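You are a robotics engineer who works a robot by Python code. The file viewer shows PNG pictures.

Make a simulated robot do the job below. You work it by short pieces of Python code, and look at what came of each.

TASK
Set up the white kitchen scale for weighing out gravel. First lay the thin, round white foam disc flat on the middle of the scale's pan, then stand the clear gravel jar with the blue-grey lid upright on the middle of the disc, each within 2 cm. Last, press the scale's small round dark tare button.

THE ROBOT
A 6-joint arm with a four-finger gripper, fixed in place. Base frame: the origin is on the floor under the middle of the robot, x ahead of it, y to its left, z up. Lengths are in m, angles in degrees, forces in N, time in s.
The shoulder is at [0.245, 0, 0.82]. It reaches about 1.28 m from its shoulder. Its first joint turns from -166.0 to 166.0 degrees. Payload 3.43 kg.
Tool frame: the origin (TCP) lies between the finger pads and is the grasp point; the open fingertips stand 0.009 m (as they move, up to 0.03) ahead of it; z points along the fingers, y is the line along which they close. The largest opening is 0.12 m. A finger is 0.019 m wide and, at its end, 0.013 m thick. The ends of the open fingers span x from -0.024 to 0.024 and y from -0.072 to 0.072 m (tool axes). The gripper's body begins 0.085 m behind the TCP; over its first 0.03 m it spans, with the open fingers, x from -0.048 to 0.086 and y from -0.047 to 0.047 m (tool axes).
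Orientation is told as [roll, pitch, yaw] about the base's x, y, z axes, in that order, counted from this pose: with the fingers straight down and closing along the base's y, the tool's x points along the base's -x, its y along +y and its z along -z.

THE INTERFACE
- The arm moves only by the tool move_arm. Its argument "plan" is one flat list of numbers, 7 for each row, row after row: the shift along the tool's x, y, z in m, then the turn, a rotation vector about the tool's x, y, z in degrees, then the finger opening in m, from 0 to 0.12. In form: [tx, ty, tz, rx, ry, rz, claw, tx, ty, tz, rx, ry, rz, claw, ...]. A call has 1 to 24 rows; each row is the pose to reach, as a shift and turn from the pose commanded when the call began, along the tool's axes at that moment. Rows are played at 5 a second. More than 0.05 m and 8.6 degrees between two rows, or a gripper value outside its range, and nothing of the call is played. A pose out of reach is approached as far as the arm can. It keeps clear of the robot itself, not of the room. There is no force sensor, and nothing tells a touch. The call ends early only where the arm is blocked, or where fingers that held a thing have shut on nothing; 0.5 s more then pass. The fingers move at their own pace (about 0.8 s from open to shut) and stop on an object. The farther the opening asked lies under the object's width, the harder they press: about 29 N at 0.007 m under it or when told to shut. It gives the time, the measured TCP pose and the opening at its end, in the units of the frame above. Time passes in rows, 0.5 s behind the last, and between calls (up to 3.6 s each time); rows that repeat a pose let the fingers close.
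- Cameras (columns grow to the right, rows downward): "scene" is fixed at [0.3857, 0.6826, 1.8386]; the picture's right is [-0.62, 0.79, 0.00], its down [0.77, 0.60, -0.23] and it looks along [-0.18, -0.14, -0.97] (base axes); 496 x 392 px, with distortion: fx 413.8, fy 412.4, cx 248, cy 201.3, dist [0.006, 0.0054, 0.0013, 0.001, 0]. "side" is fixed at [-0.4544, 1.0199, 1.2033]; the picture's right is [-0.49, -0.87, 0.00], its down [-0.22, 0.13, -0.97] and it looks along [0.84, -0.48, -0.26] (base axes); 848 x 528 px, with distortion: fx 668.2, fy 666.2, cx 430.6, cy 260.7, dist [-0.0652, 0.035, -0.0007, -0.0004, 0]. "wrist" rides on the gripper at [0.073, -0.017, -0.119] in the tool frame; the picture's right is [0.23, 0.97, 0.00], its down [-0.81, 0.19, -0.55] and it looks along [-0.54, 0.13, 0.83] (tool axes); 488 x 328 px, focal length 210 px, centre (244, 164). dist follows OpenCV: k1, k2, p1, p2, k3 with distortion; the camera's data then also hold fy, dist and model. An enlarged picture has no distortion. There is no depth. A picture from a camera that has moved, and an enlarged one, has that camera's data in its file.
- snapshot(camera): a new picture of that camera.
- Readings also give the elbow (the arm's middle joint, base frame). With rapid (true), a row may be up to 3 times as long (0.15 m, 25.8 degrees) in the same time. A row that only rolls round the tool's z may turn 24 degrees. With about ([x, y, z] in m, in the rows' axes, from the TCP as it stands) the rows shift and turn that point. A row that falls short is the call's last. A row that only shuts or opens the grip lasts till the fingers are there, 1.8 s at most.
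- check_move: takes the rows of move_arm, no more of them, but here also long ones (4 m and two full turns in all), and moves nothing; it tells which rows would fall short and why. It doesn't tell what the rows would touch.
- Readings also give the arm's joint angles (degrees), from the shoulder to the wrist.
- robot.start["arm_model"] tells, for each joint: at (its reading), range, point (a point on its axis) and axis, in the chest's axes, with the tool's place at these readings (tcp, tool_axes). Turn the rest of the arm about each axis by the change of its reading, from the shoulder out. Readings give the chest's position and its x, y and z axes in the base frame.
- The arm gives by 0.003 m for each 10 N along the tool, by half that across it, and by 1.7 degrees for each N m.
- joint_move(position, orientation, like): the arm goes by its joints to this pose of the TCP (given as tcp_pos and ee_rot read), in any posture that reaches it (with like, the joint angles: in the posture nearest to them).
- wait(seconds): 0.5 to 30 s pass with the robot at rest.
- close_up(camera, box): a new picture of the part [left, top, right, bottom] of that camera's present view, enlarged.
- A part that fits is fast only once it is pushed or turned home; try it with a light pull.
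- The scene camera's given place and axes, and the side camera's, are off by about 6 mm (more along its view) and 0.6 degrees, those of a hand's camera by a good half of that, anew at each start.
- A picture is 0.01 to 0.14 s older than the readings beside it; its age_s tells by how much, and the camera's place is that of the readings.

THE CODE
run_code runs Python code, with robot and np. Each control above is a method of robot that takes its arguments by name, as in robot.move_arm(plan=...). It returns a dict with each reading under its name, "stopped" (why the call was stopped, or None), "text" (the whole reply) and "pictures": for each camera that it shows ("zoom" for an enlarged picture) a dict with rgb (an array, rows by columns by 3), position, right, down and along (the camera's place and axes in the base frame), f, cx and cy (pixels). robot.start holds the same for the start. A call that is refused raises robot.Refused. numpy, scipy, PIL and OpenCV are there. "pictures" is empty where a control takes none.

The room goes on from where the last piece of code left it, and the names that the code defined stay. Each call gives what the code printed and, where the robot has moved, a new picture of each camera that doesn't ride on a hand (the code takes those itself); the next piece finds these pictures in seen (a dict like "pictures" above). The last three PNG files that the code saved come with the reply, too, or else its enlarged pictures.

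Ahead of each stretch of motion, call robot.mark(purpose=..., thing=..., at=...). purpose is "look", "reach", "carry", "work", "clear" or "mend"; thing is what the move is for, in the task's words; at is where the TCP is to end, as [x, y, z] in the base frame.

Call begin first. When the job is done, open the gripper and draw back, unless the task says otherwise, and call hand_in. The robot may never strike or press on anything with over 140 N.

Request:
begin()

```text
The code runs in /workdir/runs/start0.
time_s: 0.0
tcp_pos: [-0.0019, 0.417, 1.1368]
ee_rot: [0.3, 0.0, 0.1]
width: 0.1198
joint angles: [-122.5, -5.1, 0.0, 81.7, -0.7, 90.2, 122.5]
elbow: [0.2728, -0.0404, 1.316]
chest position: [0.2574, 0.0007, 0.8166]
chest axes: [[0.9999, 0.0, -0.0132], [0.0, 1.0, 0.0], [0.0132, 0.0, 0.9999]]
at 0 s; pictures: scene, side
```

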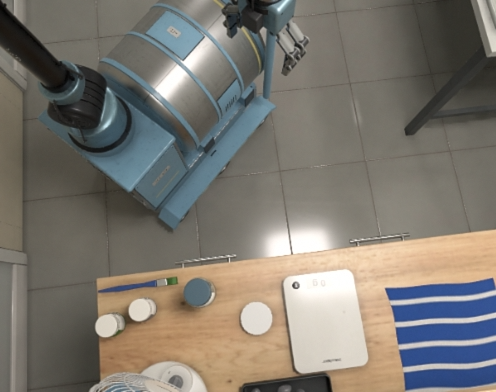

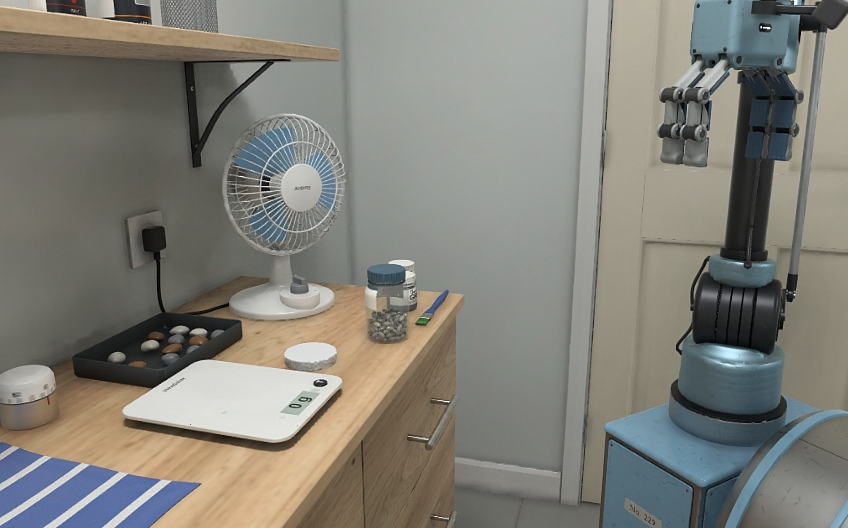

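```python
print(robot.start.keys())
print(robot.start['text'])
print(robot.start['arm_model'])
from PIL import Image
r=robot.close_up(camera='scene',box=[165,255,385,392])
Image.fromarray(r['pictures']['zoom']['rgb']).save('a.png')
print({k:v for k,v in r['pictures']['zoom'].items() if k!='rgb'}, r['pictures']['zoom']['rgb'].shape)
r=robot.close_up(camera='side',box=[100,240,460,460])
Image.fromarray(r['pictures']['zoom']['rgb']).save('b.png')
r=robot.snapshot(camera='wrist')
Image.fromarray(r['pictures']['wrist']['rgb']).save('c.png')
print({k:v for k,v in r['pictures']['wrist'].items() if k!='rgb'})
print({k:v for k,v in robot.start['pictures']['side'].items() if k!='rgb'})
print({k:v for k,v in robot.start['pictures']['scene'].items() if k!='rgb'})
```

```text
dict_keys(['stopped', 'text', 'time_s', 'tcp_pos', 'ee_rot', 'width', 'joint angles', 'elbow', 'chest position', 'chest axes', 'pictures', 'arm_model'])
time_s: 0.0
tcp_pos: [-0.0019, 0.417, 1.1368]
ee_rot: [0.3, 0.0, 0.1]
width: 0.1198
joint angles: [-122.5, -5.1, 0.0, 81.7, -0.7, 90.2, 122.5]
elbow: [0.2728, -0.0404, 1.316]
chest position: [0.2574, 0.0007, 0.8166]
chest axes: [[0.9999, 0.0, -0.0132], [0.0, 1.0, 0.0], [0.0132, 0.0, 0.9999]]
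{'at': [-122.5, -5.05, 0.0, 81.75, -0.67, 90.23, 122.53], 'range': [[-164.0, 164.0], [-52.0, 84.0], [0.0, 0.0], [28.0, 167.0], [-164.0, 164.0], [-115.0, 115.0], [-172.0, 172.0]], 'point': [[-0.0087, 0.0, -0.1566], [-0.0108, 0.0, 0.0034], [-0.0057, -0.0111, 0.1524], [0.0062, -0.0371, 0.4999], [-0.2295, 0.3317, 0.5603], [-0.2832, 0.416, 0.5596], [-0.2816, 0.4162, 0.4946]], 'axis': [[0.0132, 0.0, -0.9999], [0.0, 0.0, 0.0], [0.0, 0.0, 0.0], [0.0, 0.0, 0.0], [-0.5372, 0.8434, -0.007], [-0.8431, -0.5372, -0.0227], [0.0251, 0.0029, -0.9997]], 'slides': [False, False, False, False, False, False, False], 'tcp': [-0.2771, 0.4167, 0.3166], 'tool_axes': [[-0.9997, 0.0006, -0.0251], [0.0005, 1.0, 0.0029], [0.0251, 0.0029, -0.9997]]}
{'position': array([0.3857, 0.6826, 1.8386]), 'right': array([-0.6171,  0.7869,  0.    ]), 'down': array([ 0.7662,  0.6009, -0.2278]), 'along': array([-0.1792, -0.1406, -0.9737]), 'f': 934.1, 'cx': 187.3, 'cy': -68.5, 'age_s': 0.086} (388, 496, 3)
{'position': array([-0.0743,  0.3981,  1.2565]), 'right': array([-0.2296,  0.9733,  0.0017]), 'down': array([0.8116, 0.1905, 0.5523]), 'along': array([ 0.5373,  0.1282, -0.8337]), 'f': 210.0, 'cx': 244.0, 'cy': 164.0, 'age_s': 0.046}
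{'position': array([-0.4544,  1.0199,  1.2033]), 'right': array([-0.492 , -0.8706,  0.    ]), 'down': array([-0.2223,  0.1256, -0.9669]), 'along': array([ 0.8418, -0.4757, -0.2553]), 'f': 668.2, 'cx': 430.6, 'cy': 260.7, 'fy': 666.2, 'dist': array([-0.0652,  0.035 , -0.0007, -0.0004,  0.    ]), 'model': 'radial', 'age_s': 0.1}
{'position': array([0.3857, 0.6826, 1.8386]), 'right': array([-0.6171,  0.7869,  0.    ]), 'down': array([ 0.7662,  0.6009, -0.2278]), 'along': array([-0.1792, -0.1406, -0.9737]), 'f': 413.8, 'cx': 248.0, 'cy': 201.3, 'fy': 412.4, 'dist': array([0.006 , 0.0054, 0.0013, 0.001 , 0.    ]), 'model': 'radial', 'age_s': 0.086}
at 0 s; pictures: a.png, b.png, c.png
```

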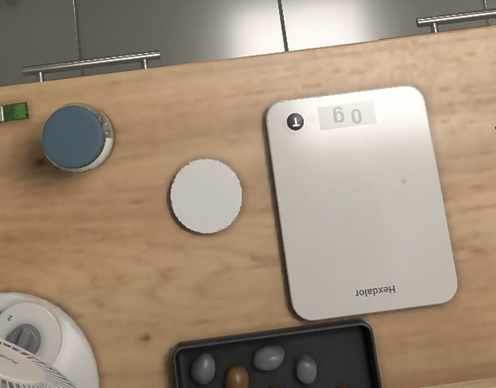

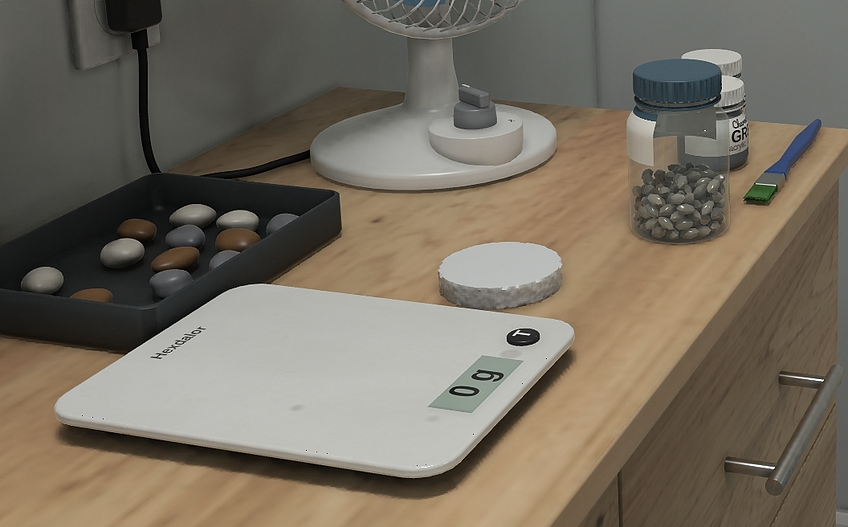

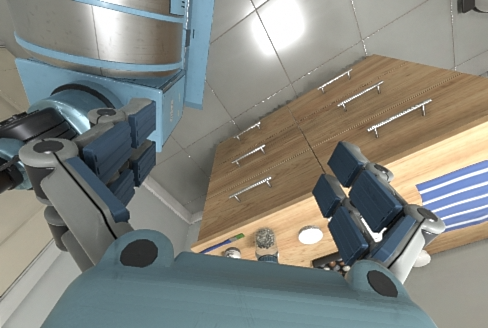

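```python
import cv2
from PIL import Image, ImageDraw
def ray(c,u,v):
    if 'dist' in c:
        K=np.array([[c['f'],0,c['cx']],[0,c['fy'],c['cy']],[0,0,1.]])
        x,y=cv2.undistortPoints(np.array([[[u,v]]],float),K,np.array(c['dist'],float)).ravel()
    else:
        x=(u-c['cx'])/c['f']; y=(v-c['cy'])/c['f']
    d=x*np.array(c['right'])+y*np.array(c['down'])+np.array(c['along'])
    return np.array(c['position'],float), d/np.linalg.norm(d)
def proj(c,P):
    P=np.atleast_2d(P)-np.array(c['position'])
    x=P@c['right'];y=P@c['down'];z=P@c['along']
    x=x/z;y=y/z
    if 'dist' in c:
        k1,k2,p1,p2,k3=c['dist'];r2=x*x+y*y
        s=1+k1*r2+k2*r2**2+k3*r2**3
        x,y=x*s+2*p1*x*y+p2*(r2+2*x*x), y*s+p1*(r2+2*y*y)+2*p2*x*y
    return np.stack([x*c['f']+c['cx'],y*c.get('fy',c['f'])+c['cy']],1)
def tri(obs):
    A=np.zeros((3,3));b=np.zeros(3);rs=[]
    for c,u,v in obs:
        o,d=ray(c,u,v);M=np.eye(3)-np.outer(d,d);A+=M;b+=M@o;rs.append((o,M))
    P=np.linalg.solve(A,b)
    return P,[round(float(np.linalg.norm(M@(P-o))),4) for o,M in rs]
def onz(c,u,v,z):
    o,d=ray(c,u,v);return o+d*(z-o[2])/d[2]
def zoom(cam,box,name=None,s=1):
    c=robot.close_up(camera=cam,box=box)['pictures']['zoom']
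    if name: save(c,name,s)
    return c
def save(c,name,s=1):
    im=Image.fromarray(c['rgb'])
    if s!=1: im=im.resize((im.width*s,im.height*s),Image.BICUBIC)
    im.save(name)
np.set_printoptions(precision=4,suppress=True)
zs1=zoom('scene',[235,262,385,381],'a.png',2)
zd1=zoom('side',[110,320,360,476],'b.png',2)
print(zs1['rgb'].shape,zd1['rgb'].shape)
```

```text
(388, 496, 3) (527, 848, 3)
at 0 s; pictures: a.png, b.png
```

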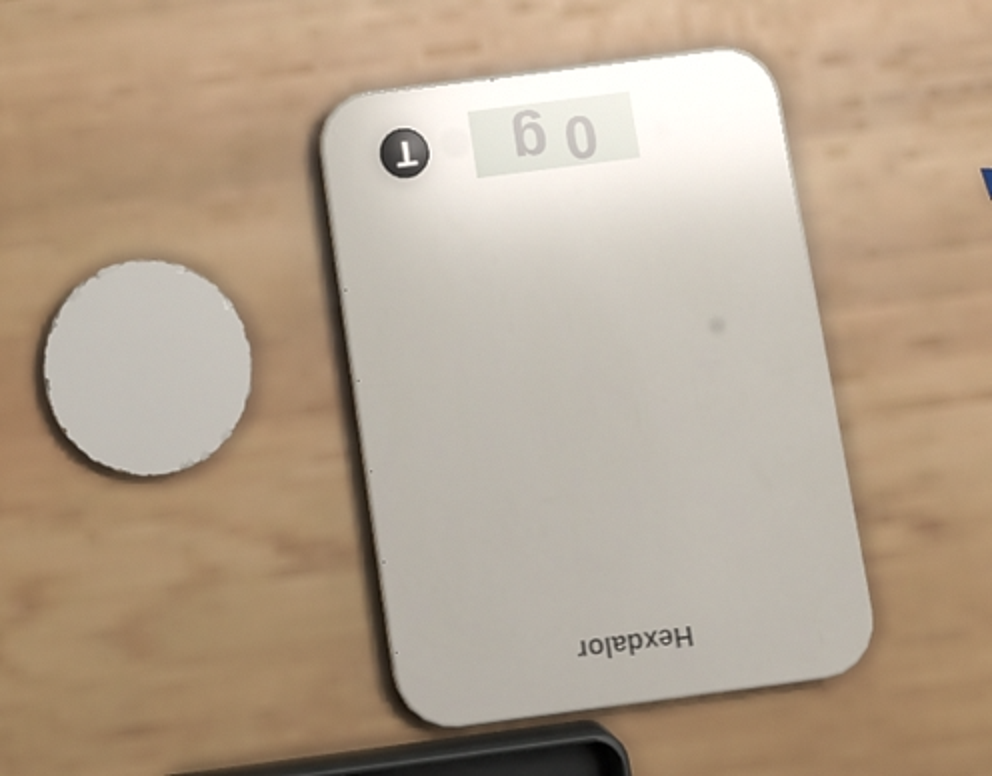

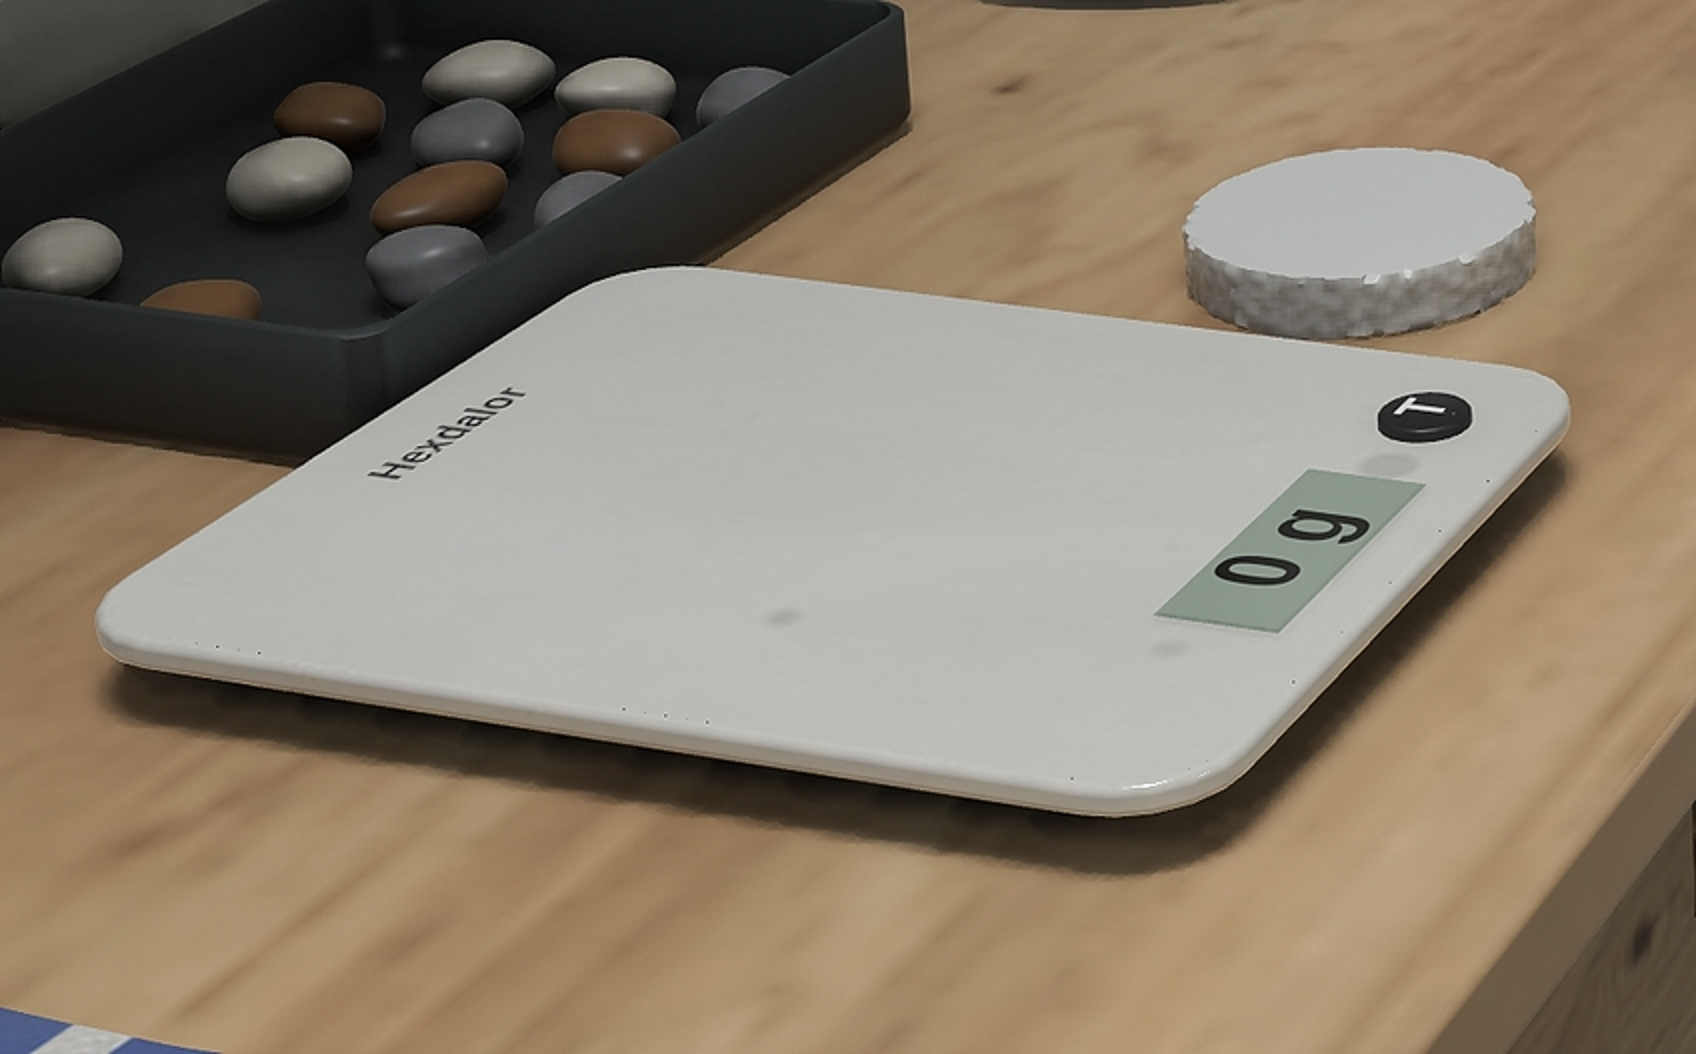

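```python
def T(a,b): return tri([(zs1,a[0]/2,a[1]/2),(zd1,b[0]/2,b[1]/2)])
pairs={'btn':((405,153),(1425,410)),
'd1':((468,112),(1426,485)),'d2':((478,178),(1309,469)),'d3':((640,157),(1154,615)),'d4':((630,92),(1279,632)),
'spot':((716,325),(783,617)),'disc':((148,367),(1360,212)),'H':((686,636),(386,473)),'r':((582,648),(512,393))}
for k,(a,b) in pairs.items(): print(k,*T(a,b))
zs2=zoom('scene',[90,255,230,366],'a.png',2)
zd2=zoom('side',[330,245,490,350],'b.png',2)
zw=zoom('wrist',[210,200,340,290],'c.png',2)
```

```text
btn [0.2934 0.7561 0.8368] [0.0022, 0.0022]
d1 [0.2672 0.7657 0.8345] [0.0022, 0.0022]
d2 [0.284  0.7827 0.8347] [0.0023, 0.0023]
d3 [0.2415 0.8252 0.8347] [0.0027, 0.0027]
d4 [0.2247 0.8084 0.8348] [0.0024, 0.0024]
spot [0.2729 0.8817 0.8344] [0.0032, 0.0032]
disc [0.4105 0.7284 0.8297] [0.0017, 0.0017]
H [0.3657 0.9341 0.8351] [0.0032, 0.0032]
r [0.3915 0.9074 0.835 ] [0.0029, 0.0029]
at 0 s; pictures: a.png, b.png, c.png
```

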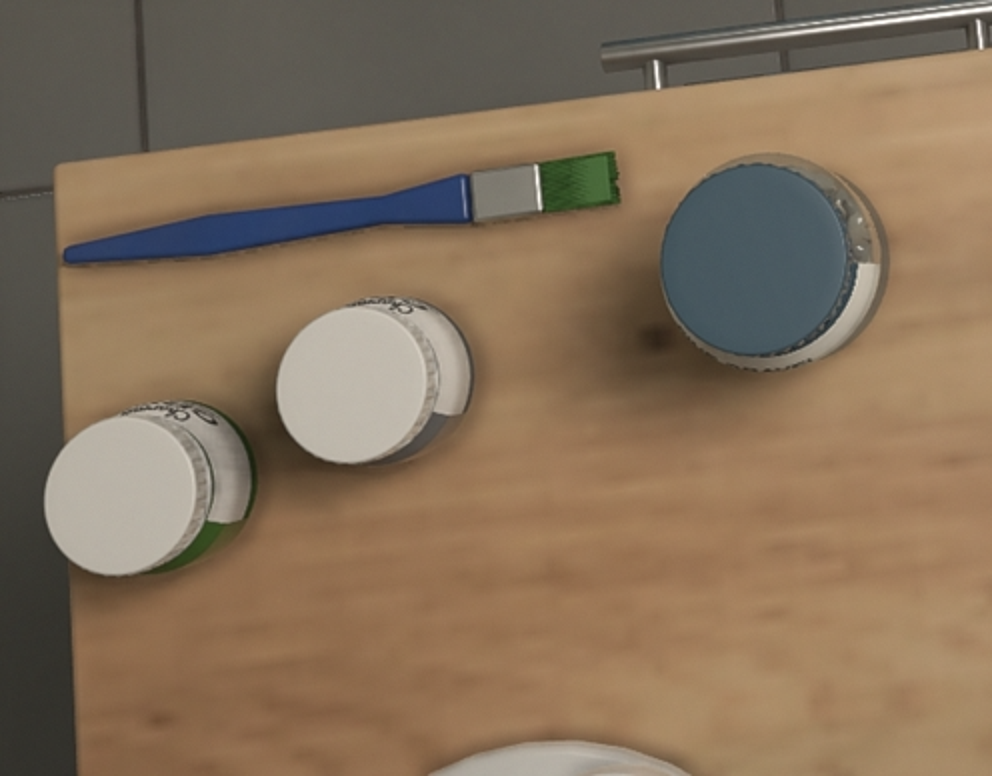

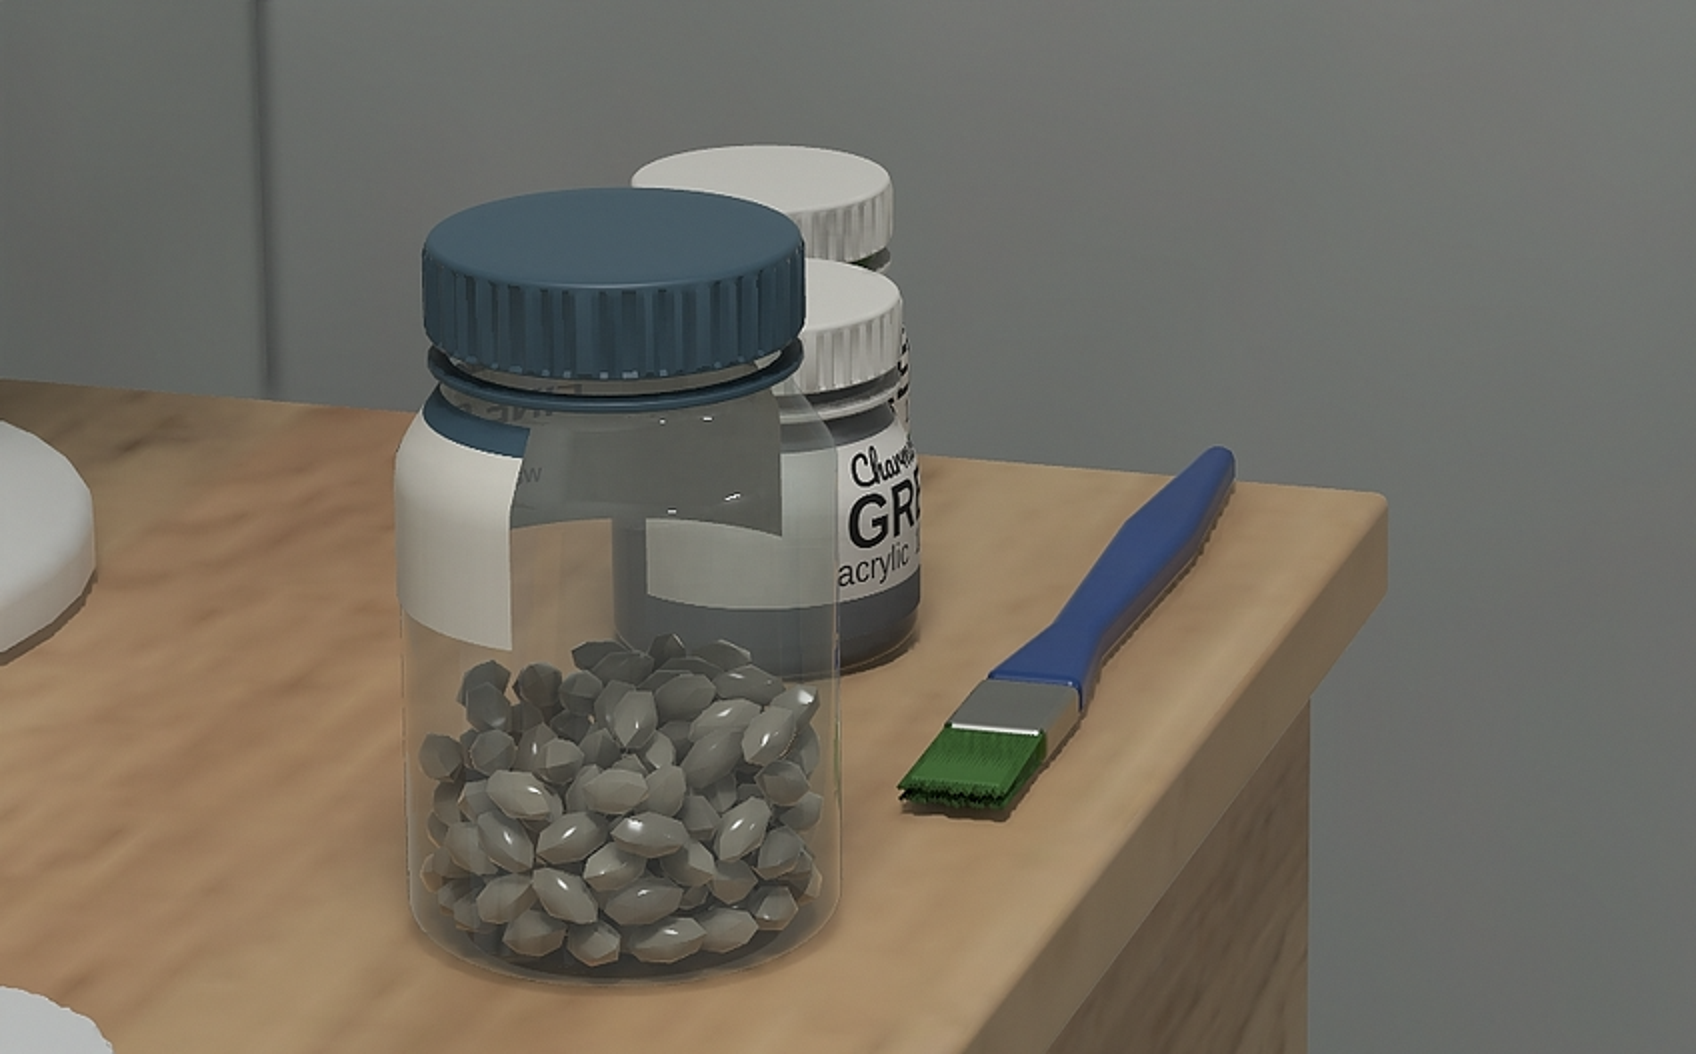

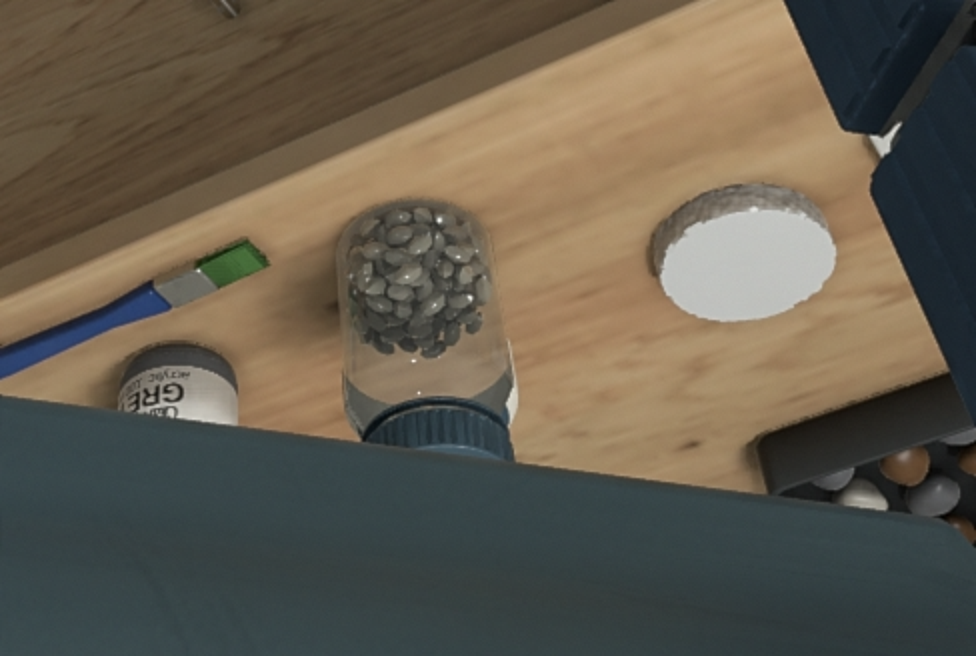

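```python
def T2(a,b): return tri([(zs2,a[0]/2,a[1]/2),(zd2,b[0]/2,b[1]/2)])
print('lid',*T2((754,259),(613,238)))
print('corner',*T2((57,166),(1388,494)))
print('brush tip',*T2((64,256),(1220,449)))
print('ferrule',*T2((539,163),(1043,733)),*T2((542,212),(948,724)))
print('knot', tri([(robot.start['pictures']['scene'],165+145/496*220,  0),(zd1,1010/2,87/2)]) if 0 else '')
print('disc3',tri([(zs1,74,183.5),(zd1,680,106),(zw,748/2,265/2)]))
print('disc scene-wrist',tri([(zs1,74,183.5),(zw,748/2,265/2)]))
print('disc side-wrist',tri([(zd1,680,106),(zw,748/2,265/2)]))
# sizes
for a,b in [((45,367),(251,367)),((148,260),(148,475))]:
    print('disc d',np.linalg.norm(onz(zs1,a[0]/2,a[1]/2,.8297)-onz(zs1,b[0]/2,b[1]/2,.8297)))
p=onz(zd1,1360/2,278/2,.8297);print(p,proj(zd1,[p,p-[0,0,.012]])*2)
print('disc d side',np.linalg.norm(onz(zd1,1184/2,215/2,.8297)-onz(zd1,1536/2,215/2,.8297)))
L=T2((754,259),(613,238))[0]
dist=(L-zd2['position'])@zd2['along']
print('lid d',(805-422)/2/zd2['f']*dist,'body',(838-398)/2/zd2['f']*(dist+.012))
# scale edges
def line(a,b): return np.cross([*a,1],[*b,1])
E=[line((322,150),(395,680)),line((370,91),(720,48)),line((778,100),(873,630)),line((450,726),(830,677))]
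C=[]
for i in range(4):
    q=np.cross(E[i],E[(i+1)%4]).astype(float);q=q[:2]/q[2];C.append(onz(zs1,q[0]/2,q[1]/2,.834))
C=np.array(C);print(C,C.mean(0),np.linalg.norm(C-np.roll(C,1,0),axis=1))
sd=robot.start['pictures']['side']
print(ray(sd,338,50),ray(sd,0,10))
z=zoom('side',[0,0,420,330],'a.png',1)
z=zoom('side',[620,0,848,180],'b.png',1)
z=zoom('scene',[210,0,330,95],'c.png',2)
```

```text
lid [0.4441 0.5895 0.928 ] [0.0009, 0.0009]
corner [0.5762 0.3648 0.8143] [0.0007, 0.0007]
brush tip [0.5959 0.3901 0.822 ] [0.0003, 0.0003]
ferrule [0.4714 0.4986 0.8223] [0.0002, 0.0002] [0.4834 0.5103 0.8222] [0.0002, 0.0002]
knot 
disc3 (array([0.4117, 0.7283, 0.8321]), [0.0024, 0.003, 0.0034])
disc scene-wrist (array([0.41  , 0.726 , 0.8378]), [0.0005, 0.0005])
disc side-wrist (array([0.4162, 0.7295, 0.8299]), [0.0023, 0.0023])
disc d 0.07424181463156931
disc d 0.07463861906535497
[0.377  0.7422 0.8297] [[1359.9919  277.8427]
 [1362.5952  330.3042]]
disc d side 0.07712083865168759
lid d 0.059238087289079665 body 0.06884601737847999
[[0.2969 0.7164 0.834 ]
 [0.1778 0.8356 0.834 ]
 [0.3324 0.9912 0.834 ]
 [0.4519 0.8715 0.834 ]] [0.3148 0.8537 0.834 ] [0.2193 0.1685 0.2194 0.1692]
(array([-0.4544,  1.0199,  1.2033]), array([ 0.9268, -0.3724,  0.0496])) (array([-0.4544,  1.0199,  1.2033]), array([0.9948, 0.0406, 0.0933]))
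at 0 s; pictures: a.png, b.png, c.png
```

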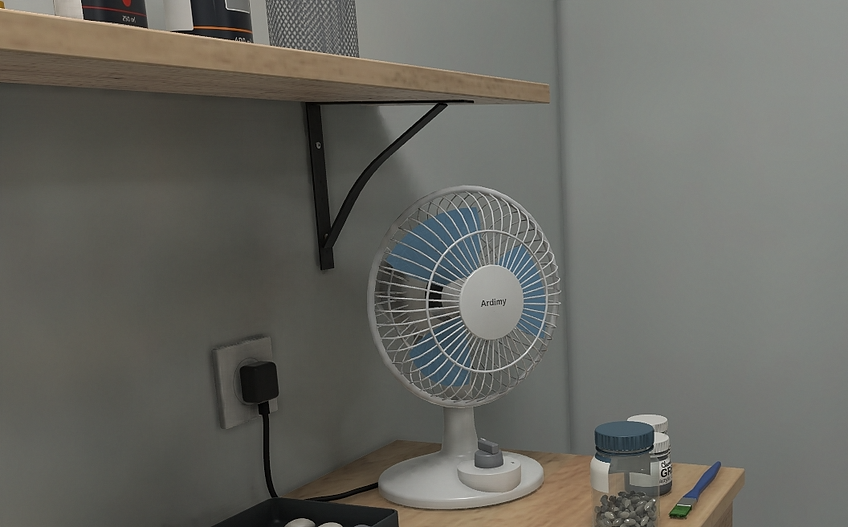

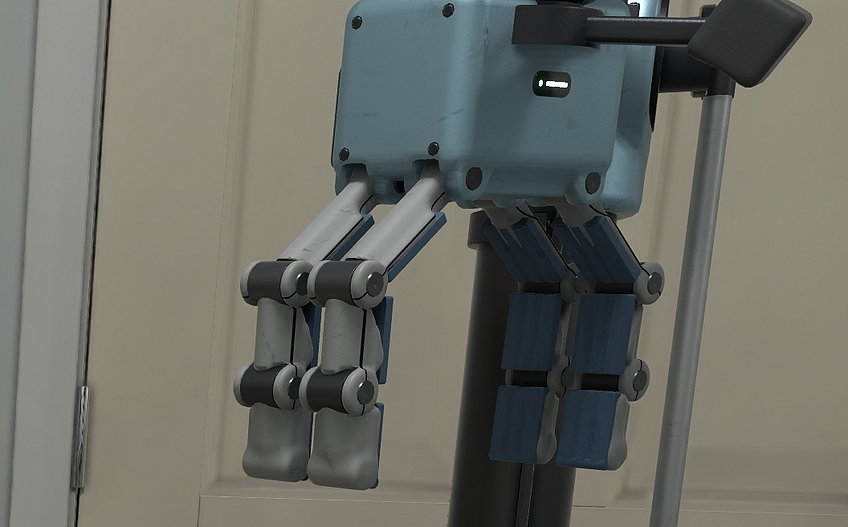

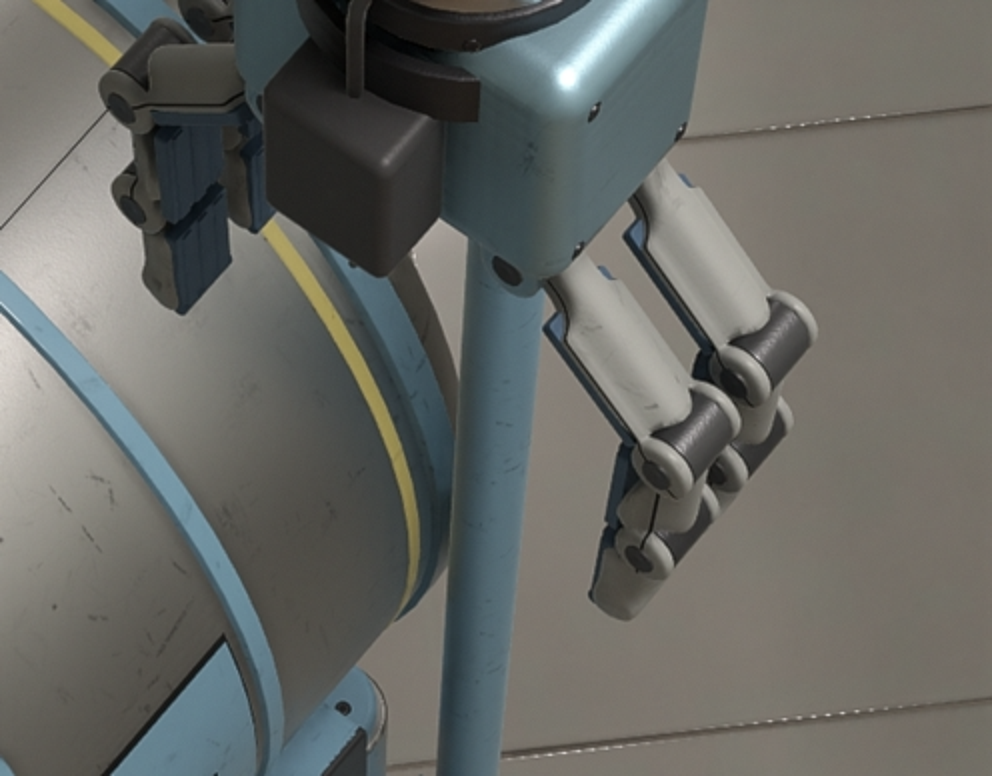

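```python
from scipy.spatial.transform import Rotation as Ro, Slerp
from scipy.interpolate import PchipInterpolator, CubicSpline
RB=np.diag([-1.,1,-1])
def Rof(rpy): return Ro.from_euler('xyz',rpy,degrees=True).as_matrix()@RB
cmd={'p':np.array(robot.start['tcp_pos'],float),'R':Rof(robot.start['ee_rot']),'w':0.12}
def rows_of(poses):
    out=[]
    for p,R,w in poses:
        out+=list(cmd['R'].T@(np.array(p)-cmd['p']))+list(Ro.from_matrix(cmd['R'].T@R).as_rotvec(degrees=True))+[w]
    return [float(x) for x in out]
def bez(ctrl,s):
    P=np.array(ctrl,float)
    while len(P)>1: P=(1-s)*P[:-1]+s*P[1:]
    return P[0]
def path(ctrl,R1,w1,n,rs=(0,1),ws=(0,1)):
    ctrl=[cmd['p']]+list(ctrl)
    ss=np.linspace(0,1,400);PP=np.array([bez(ctrl,s) for s in ss])
    al=np.r_[0,np.cumsum(np.linalg.norm(np.diff(PP,axis=0),axis=1))];al/=al[-1]
    sl=Slerp([0,1],Ro.from_matrix([cmd['R'],R1]));out=[]
    for i in range(1,n+1):
        u=i/n;e=0.25*u+0.75*(0.5-0.5*np.cos(np.pi*u))
        p=bez(ctrl,np.interp(e,al,ss))
        a=np.clip((e-rs[0])/(rs[1]-rs[0]),0,1);b=np.clip((e-ws[0])/(ws[1]-ws[0]),0,1)
        out.append((p,sl(a).as_matrix(),cmd['w']+(w1-cmd['w'])*b))
    return out
def go(poses):
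    global last
    last=robot.move_arm(plan=rows_of(poses))
    cmd['p'],cmd['R'],cmd['w']=np.array(poses[-1][0],float),poses[-1][1],poses[-1][2]
    print(last['text']);print('cmd',cmd['p'],'stopped',last['stopped'])
    return last
W0=[zoom('wrist',b) for b in ([190,160,320,250],[210,200,340,290],[300,50,440,144],[358,150,488,240])]
save(W0[0],'a.png',2)
F0=zoom('side',[645,60,815,170],'b.png',2)
FS0=zoom('scene',[210,0,330,95])
zsh=zoom('scene',[330,300,496,392],'c.png',2)
P=path([[0.30,0.66,1.05],[0.411,0.728,0.99],[0.411,0.728,0.895]],Rof([0,0,0]),0.096,20,ws=(0.3,0.7))
print(robot.check_move(plan=rows_of(P))['text'])
print(np.linalg.norm(np.diff([p[0] for p in P],axis=0),axis=1))
```

```text
every row is in reach
[0.0157 0.021  0.0259 0.0304 0.0343 0.0376 0.0401 0.0418 0.0426 0.0426
 0.0418 0.0401 0.0375 0.0343 0.0303 0.0259 0.0209 0.0157 0.0103]
at 0 s; pictures: scene, side, a.png, b.png, c.png
```

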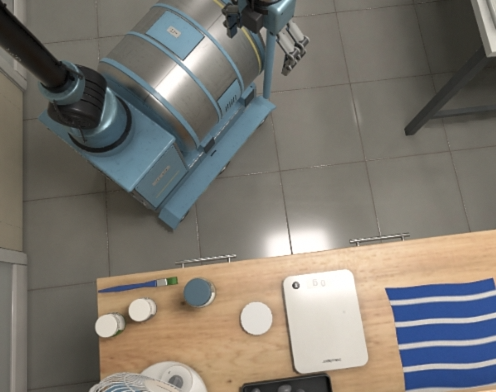

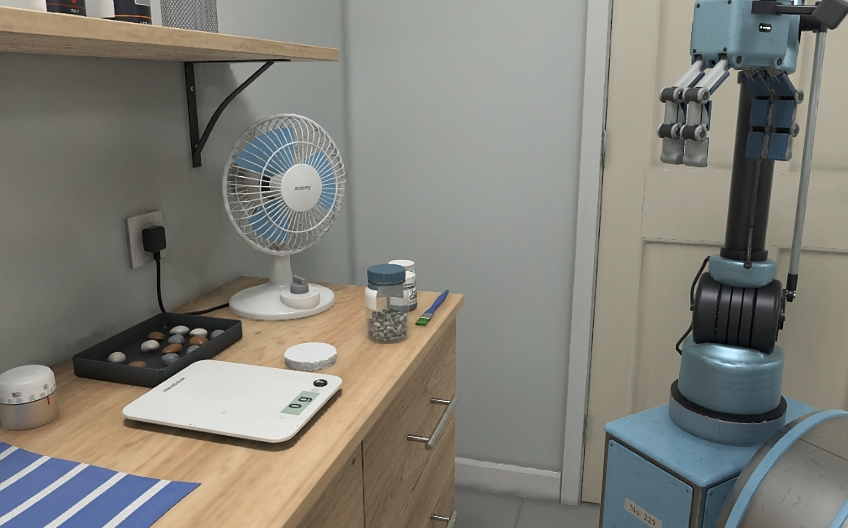

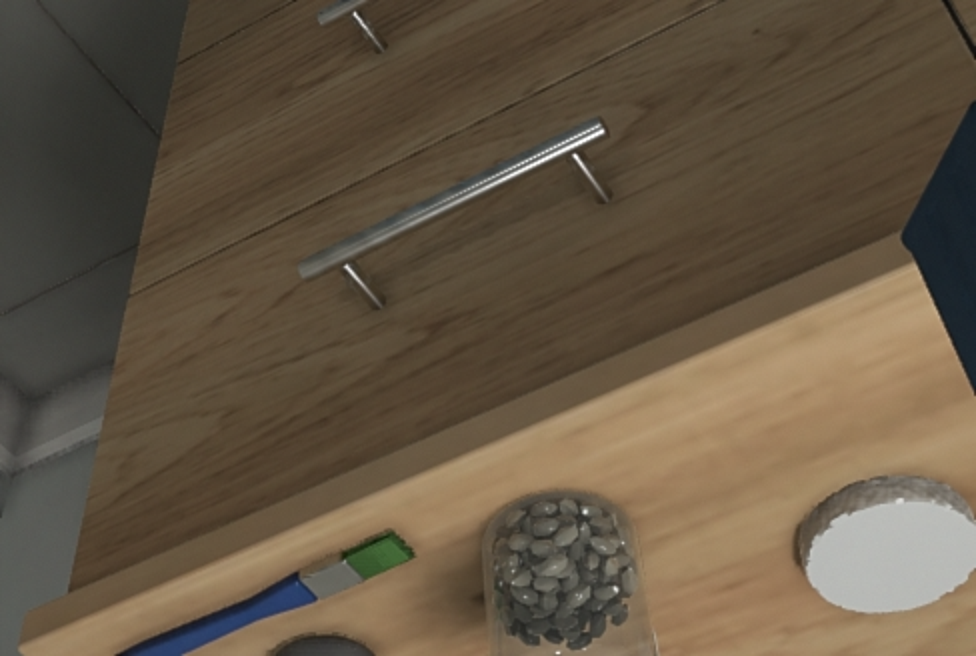

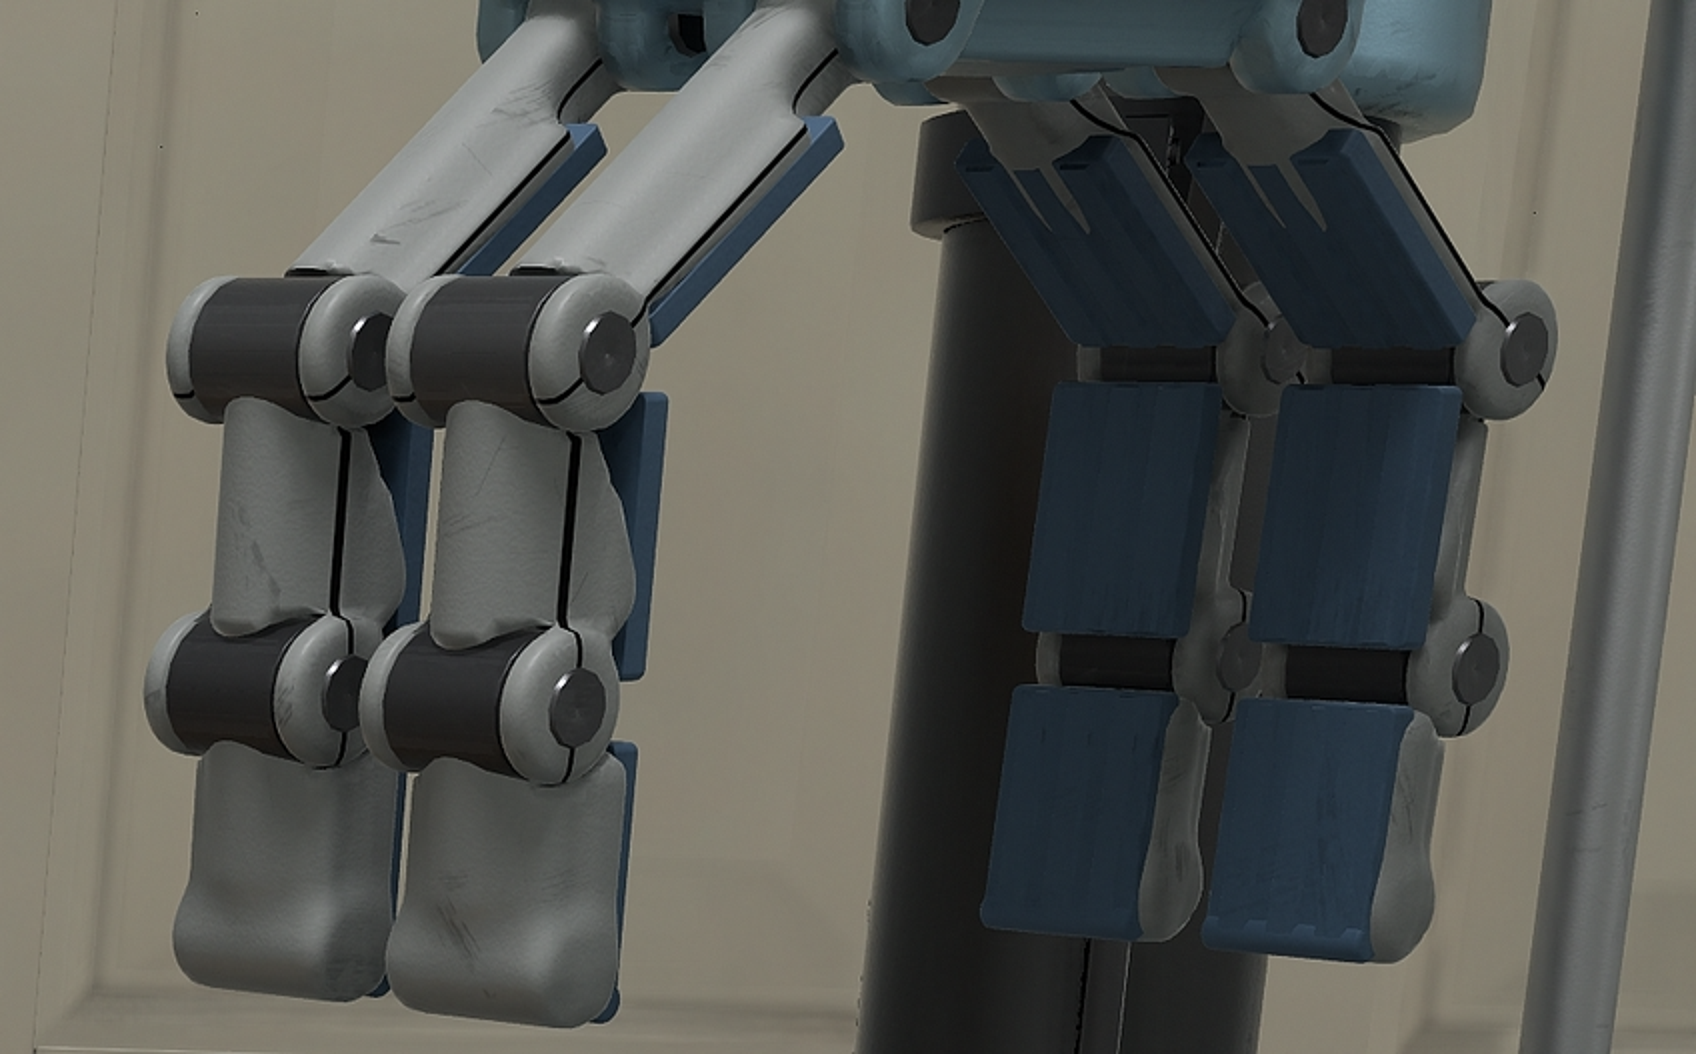

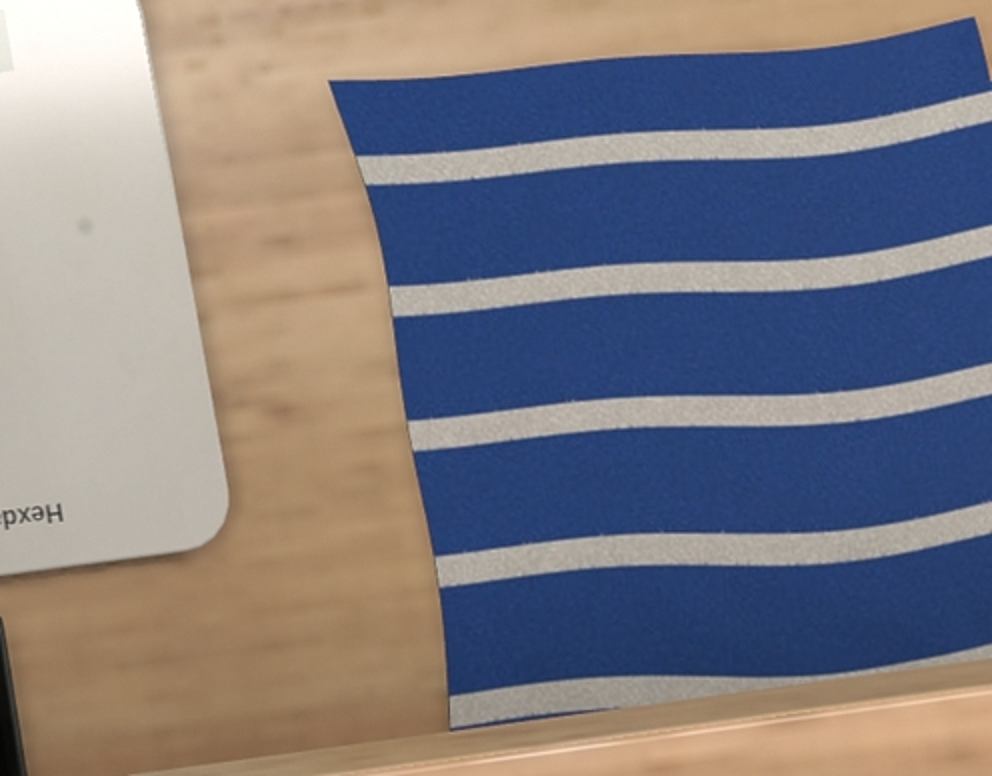

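```python
nn=np.array([1,1,0])/2**.5; tt=np.array([-1,1,0])/2**.5
for uv in [(330,776),(990,690)]:
    p=onz(zsh,uv[0]/2,uv[1]/2,1.265);print(p,p@nn)
for uv in [(135,774),(990,657)]:
    p=onz(zsh,uv[0]/2,uv[1]/2,1.242);print(p,p@nn)
def ontoolx(c,u,v,x,p0,R0):
    o,d=ray(c,u,v);o=R0.T@(o-p0);d=R0.T@d;return o+d*(x-o[0])/d[0]
p0,R0=cmd['p'].copy(),cmd['R'].copy()
for k,uv,x in [('pivot+',(932,8),.033),('pivot-',(1322,20),.033),('kn1+',(606,352),.027),('kn1-',(1526,348),.027),('kn2+',(577,708),.027),('kn2-',(1478,668),.027),('tip+',(610,1022),.024),('tip-',(1368,962),.024),('tip-far',(982,928),-.024)]:
    print(k,ontoolx(F0,uv[0]/2,uv[1]/2,x,p0,R0))
P=path([[0.20,0.60,1.02],[0.36,0.71,0.93],[0.411,0.728,0.885]],Rof([0,0,0]),0.096,19,ws=(0.3,0.7))
for p in P: print(p[0],round(p[0]@nn,3),round(p[2],3))
print(robot.check_move(plan=rows_of(P))['text'])
```

```text
[0.3813 0.9007 1.265 ] 0.9065075096551555
[0.28   1.0024 1.265 ] 0.906779258222964
[0.4073 0.8753 1.242 ] 0.9069917618090059
[0.2698 1.0117 1.242 ] 0.9061719738273804
pivot+ [ 0.033   0.0333 -0.0916]
pivot- [ 0.033  -0.0301 -0.0919]
kn1+ [ 0.027   0.0689 -0.0582]
kn1- [ 0.027  -0.0837 -0.0585]
kn2+ [ 0.027   0.0675 -0.0233]
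kn2- [ 0.027  -0.0833 -0.0235]
tip+ [0.024  0.0534 0.0093]
tip- [ 0.024  -0.0753  0.0093]
tip-far [-0.024  -0.0739  0.0097]
[0.0053 0.4235 1.1326] 0.303 0.12
[0.0165 0.4336 1.1262] 0.318 0.12
[0.0315 0.447  1.1175] 0.338 0.12
[0.0502 0.4635 1.1067] 0.363 0.12
[0.0722 0.4826 1.094 ] 0.392 0.12
[0.0971 0.5039 1.0796] 0.425 0.12
[0.1245 0.5269 1.0638] 0.461 0.119
[0.1537 0.5509 1.047 ] 0.498 0.115
[0.1841 0.5754 1.0293] 0.537 0.11
[0.2151 0.5997 1.0112] 0.576 0.106
[0.246  0.6232 0.993 ] 0.615 0.101
[0.2761 0.6453 0.975 ] 0.651 0.097
[0.3046 0.6654 0.9577] 0.686 0.096
[0.331  0.6833 0.9413] 0.717 0.096
[0.3546 0.6983 0.9261] 0.745 0.096
[0.3748 0.7103 0.9125] 0.767 0.096
[0.3911 0.7192 0.9008] 0.785 0.096
[0.4033 0.7249 0.8915] 0.798 0.096
[0.411 0.728 0.885] 0.805 0.096
every row is in reach
at 0 s; pictures: scene, side
```

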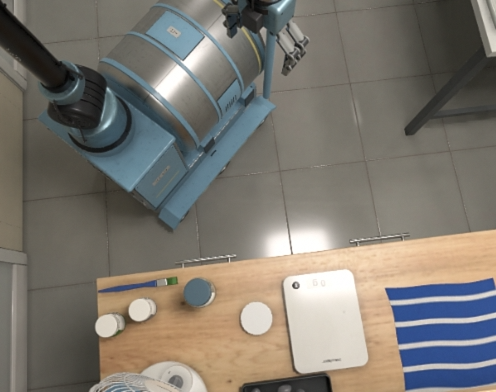

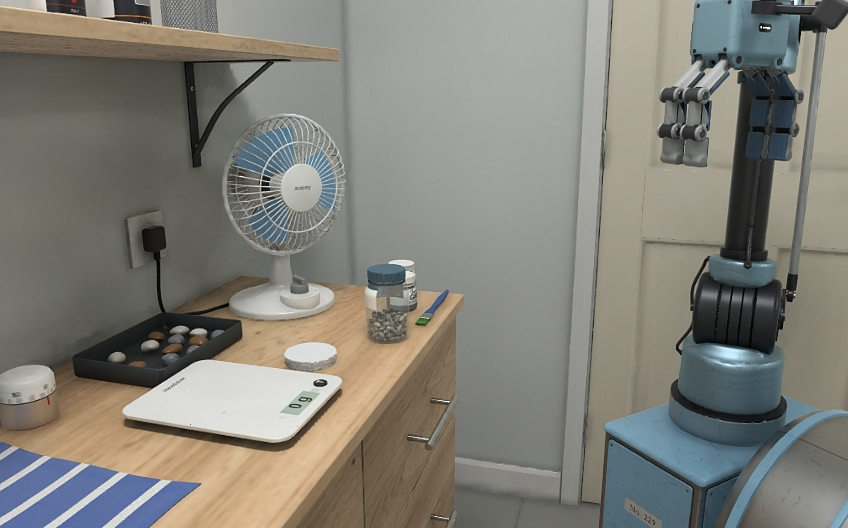

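```python
robot.mark(purpose='reach',thing='white foam disc',at=[0.411,0.728,0.845])
go(P)
w1=robot.snapshot(camera='wrist')['pictures']['wrist'];save(w1,'a.png',3)
F1=zoom('side',[230,270,400,385],'b.png',2)
pose1=(np.array(last['tcp_pos']),Rof(last['ee_rot']))
```

```text
time_s: 5.0
tcp_pos: [0.4095, 0.7273, 0.8849]
ee_rot: [0.2, 0.1, -0.3]
width: 0.0972
joint angles: [-78.3, 26.2, 0.0, 107.6, -0.6, 89.7, 78.6]
elbow: [0.2899, 0.2166, 1.2671]
joints allow a turn about the tool's z of: [90.0, -250.0]
chest position: [0.2571, 0.0007, 0.8166]
chest axes: [[0.9999, 0.0, -0.0132], [0.0, 1.0, -0.0001], [0.0132, 0.0001, 0.9999]]
cmd [0.411 0.728 0.885] stopped None
at 5 s; pictures: scene, side, a.png, b.png
```

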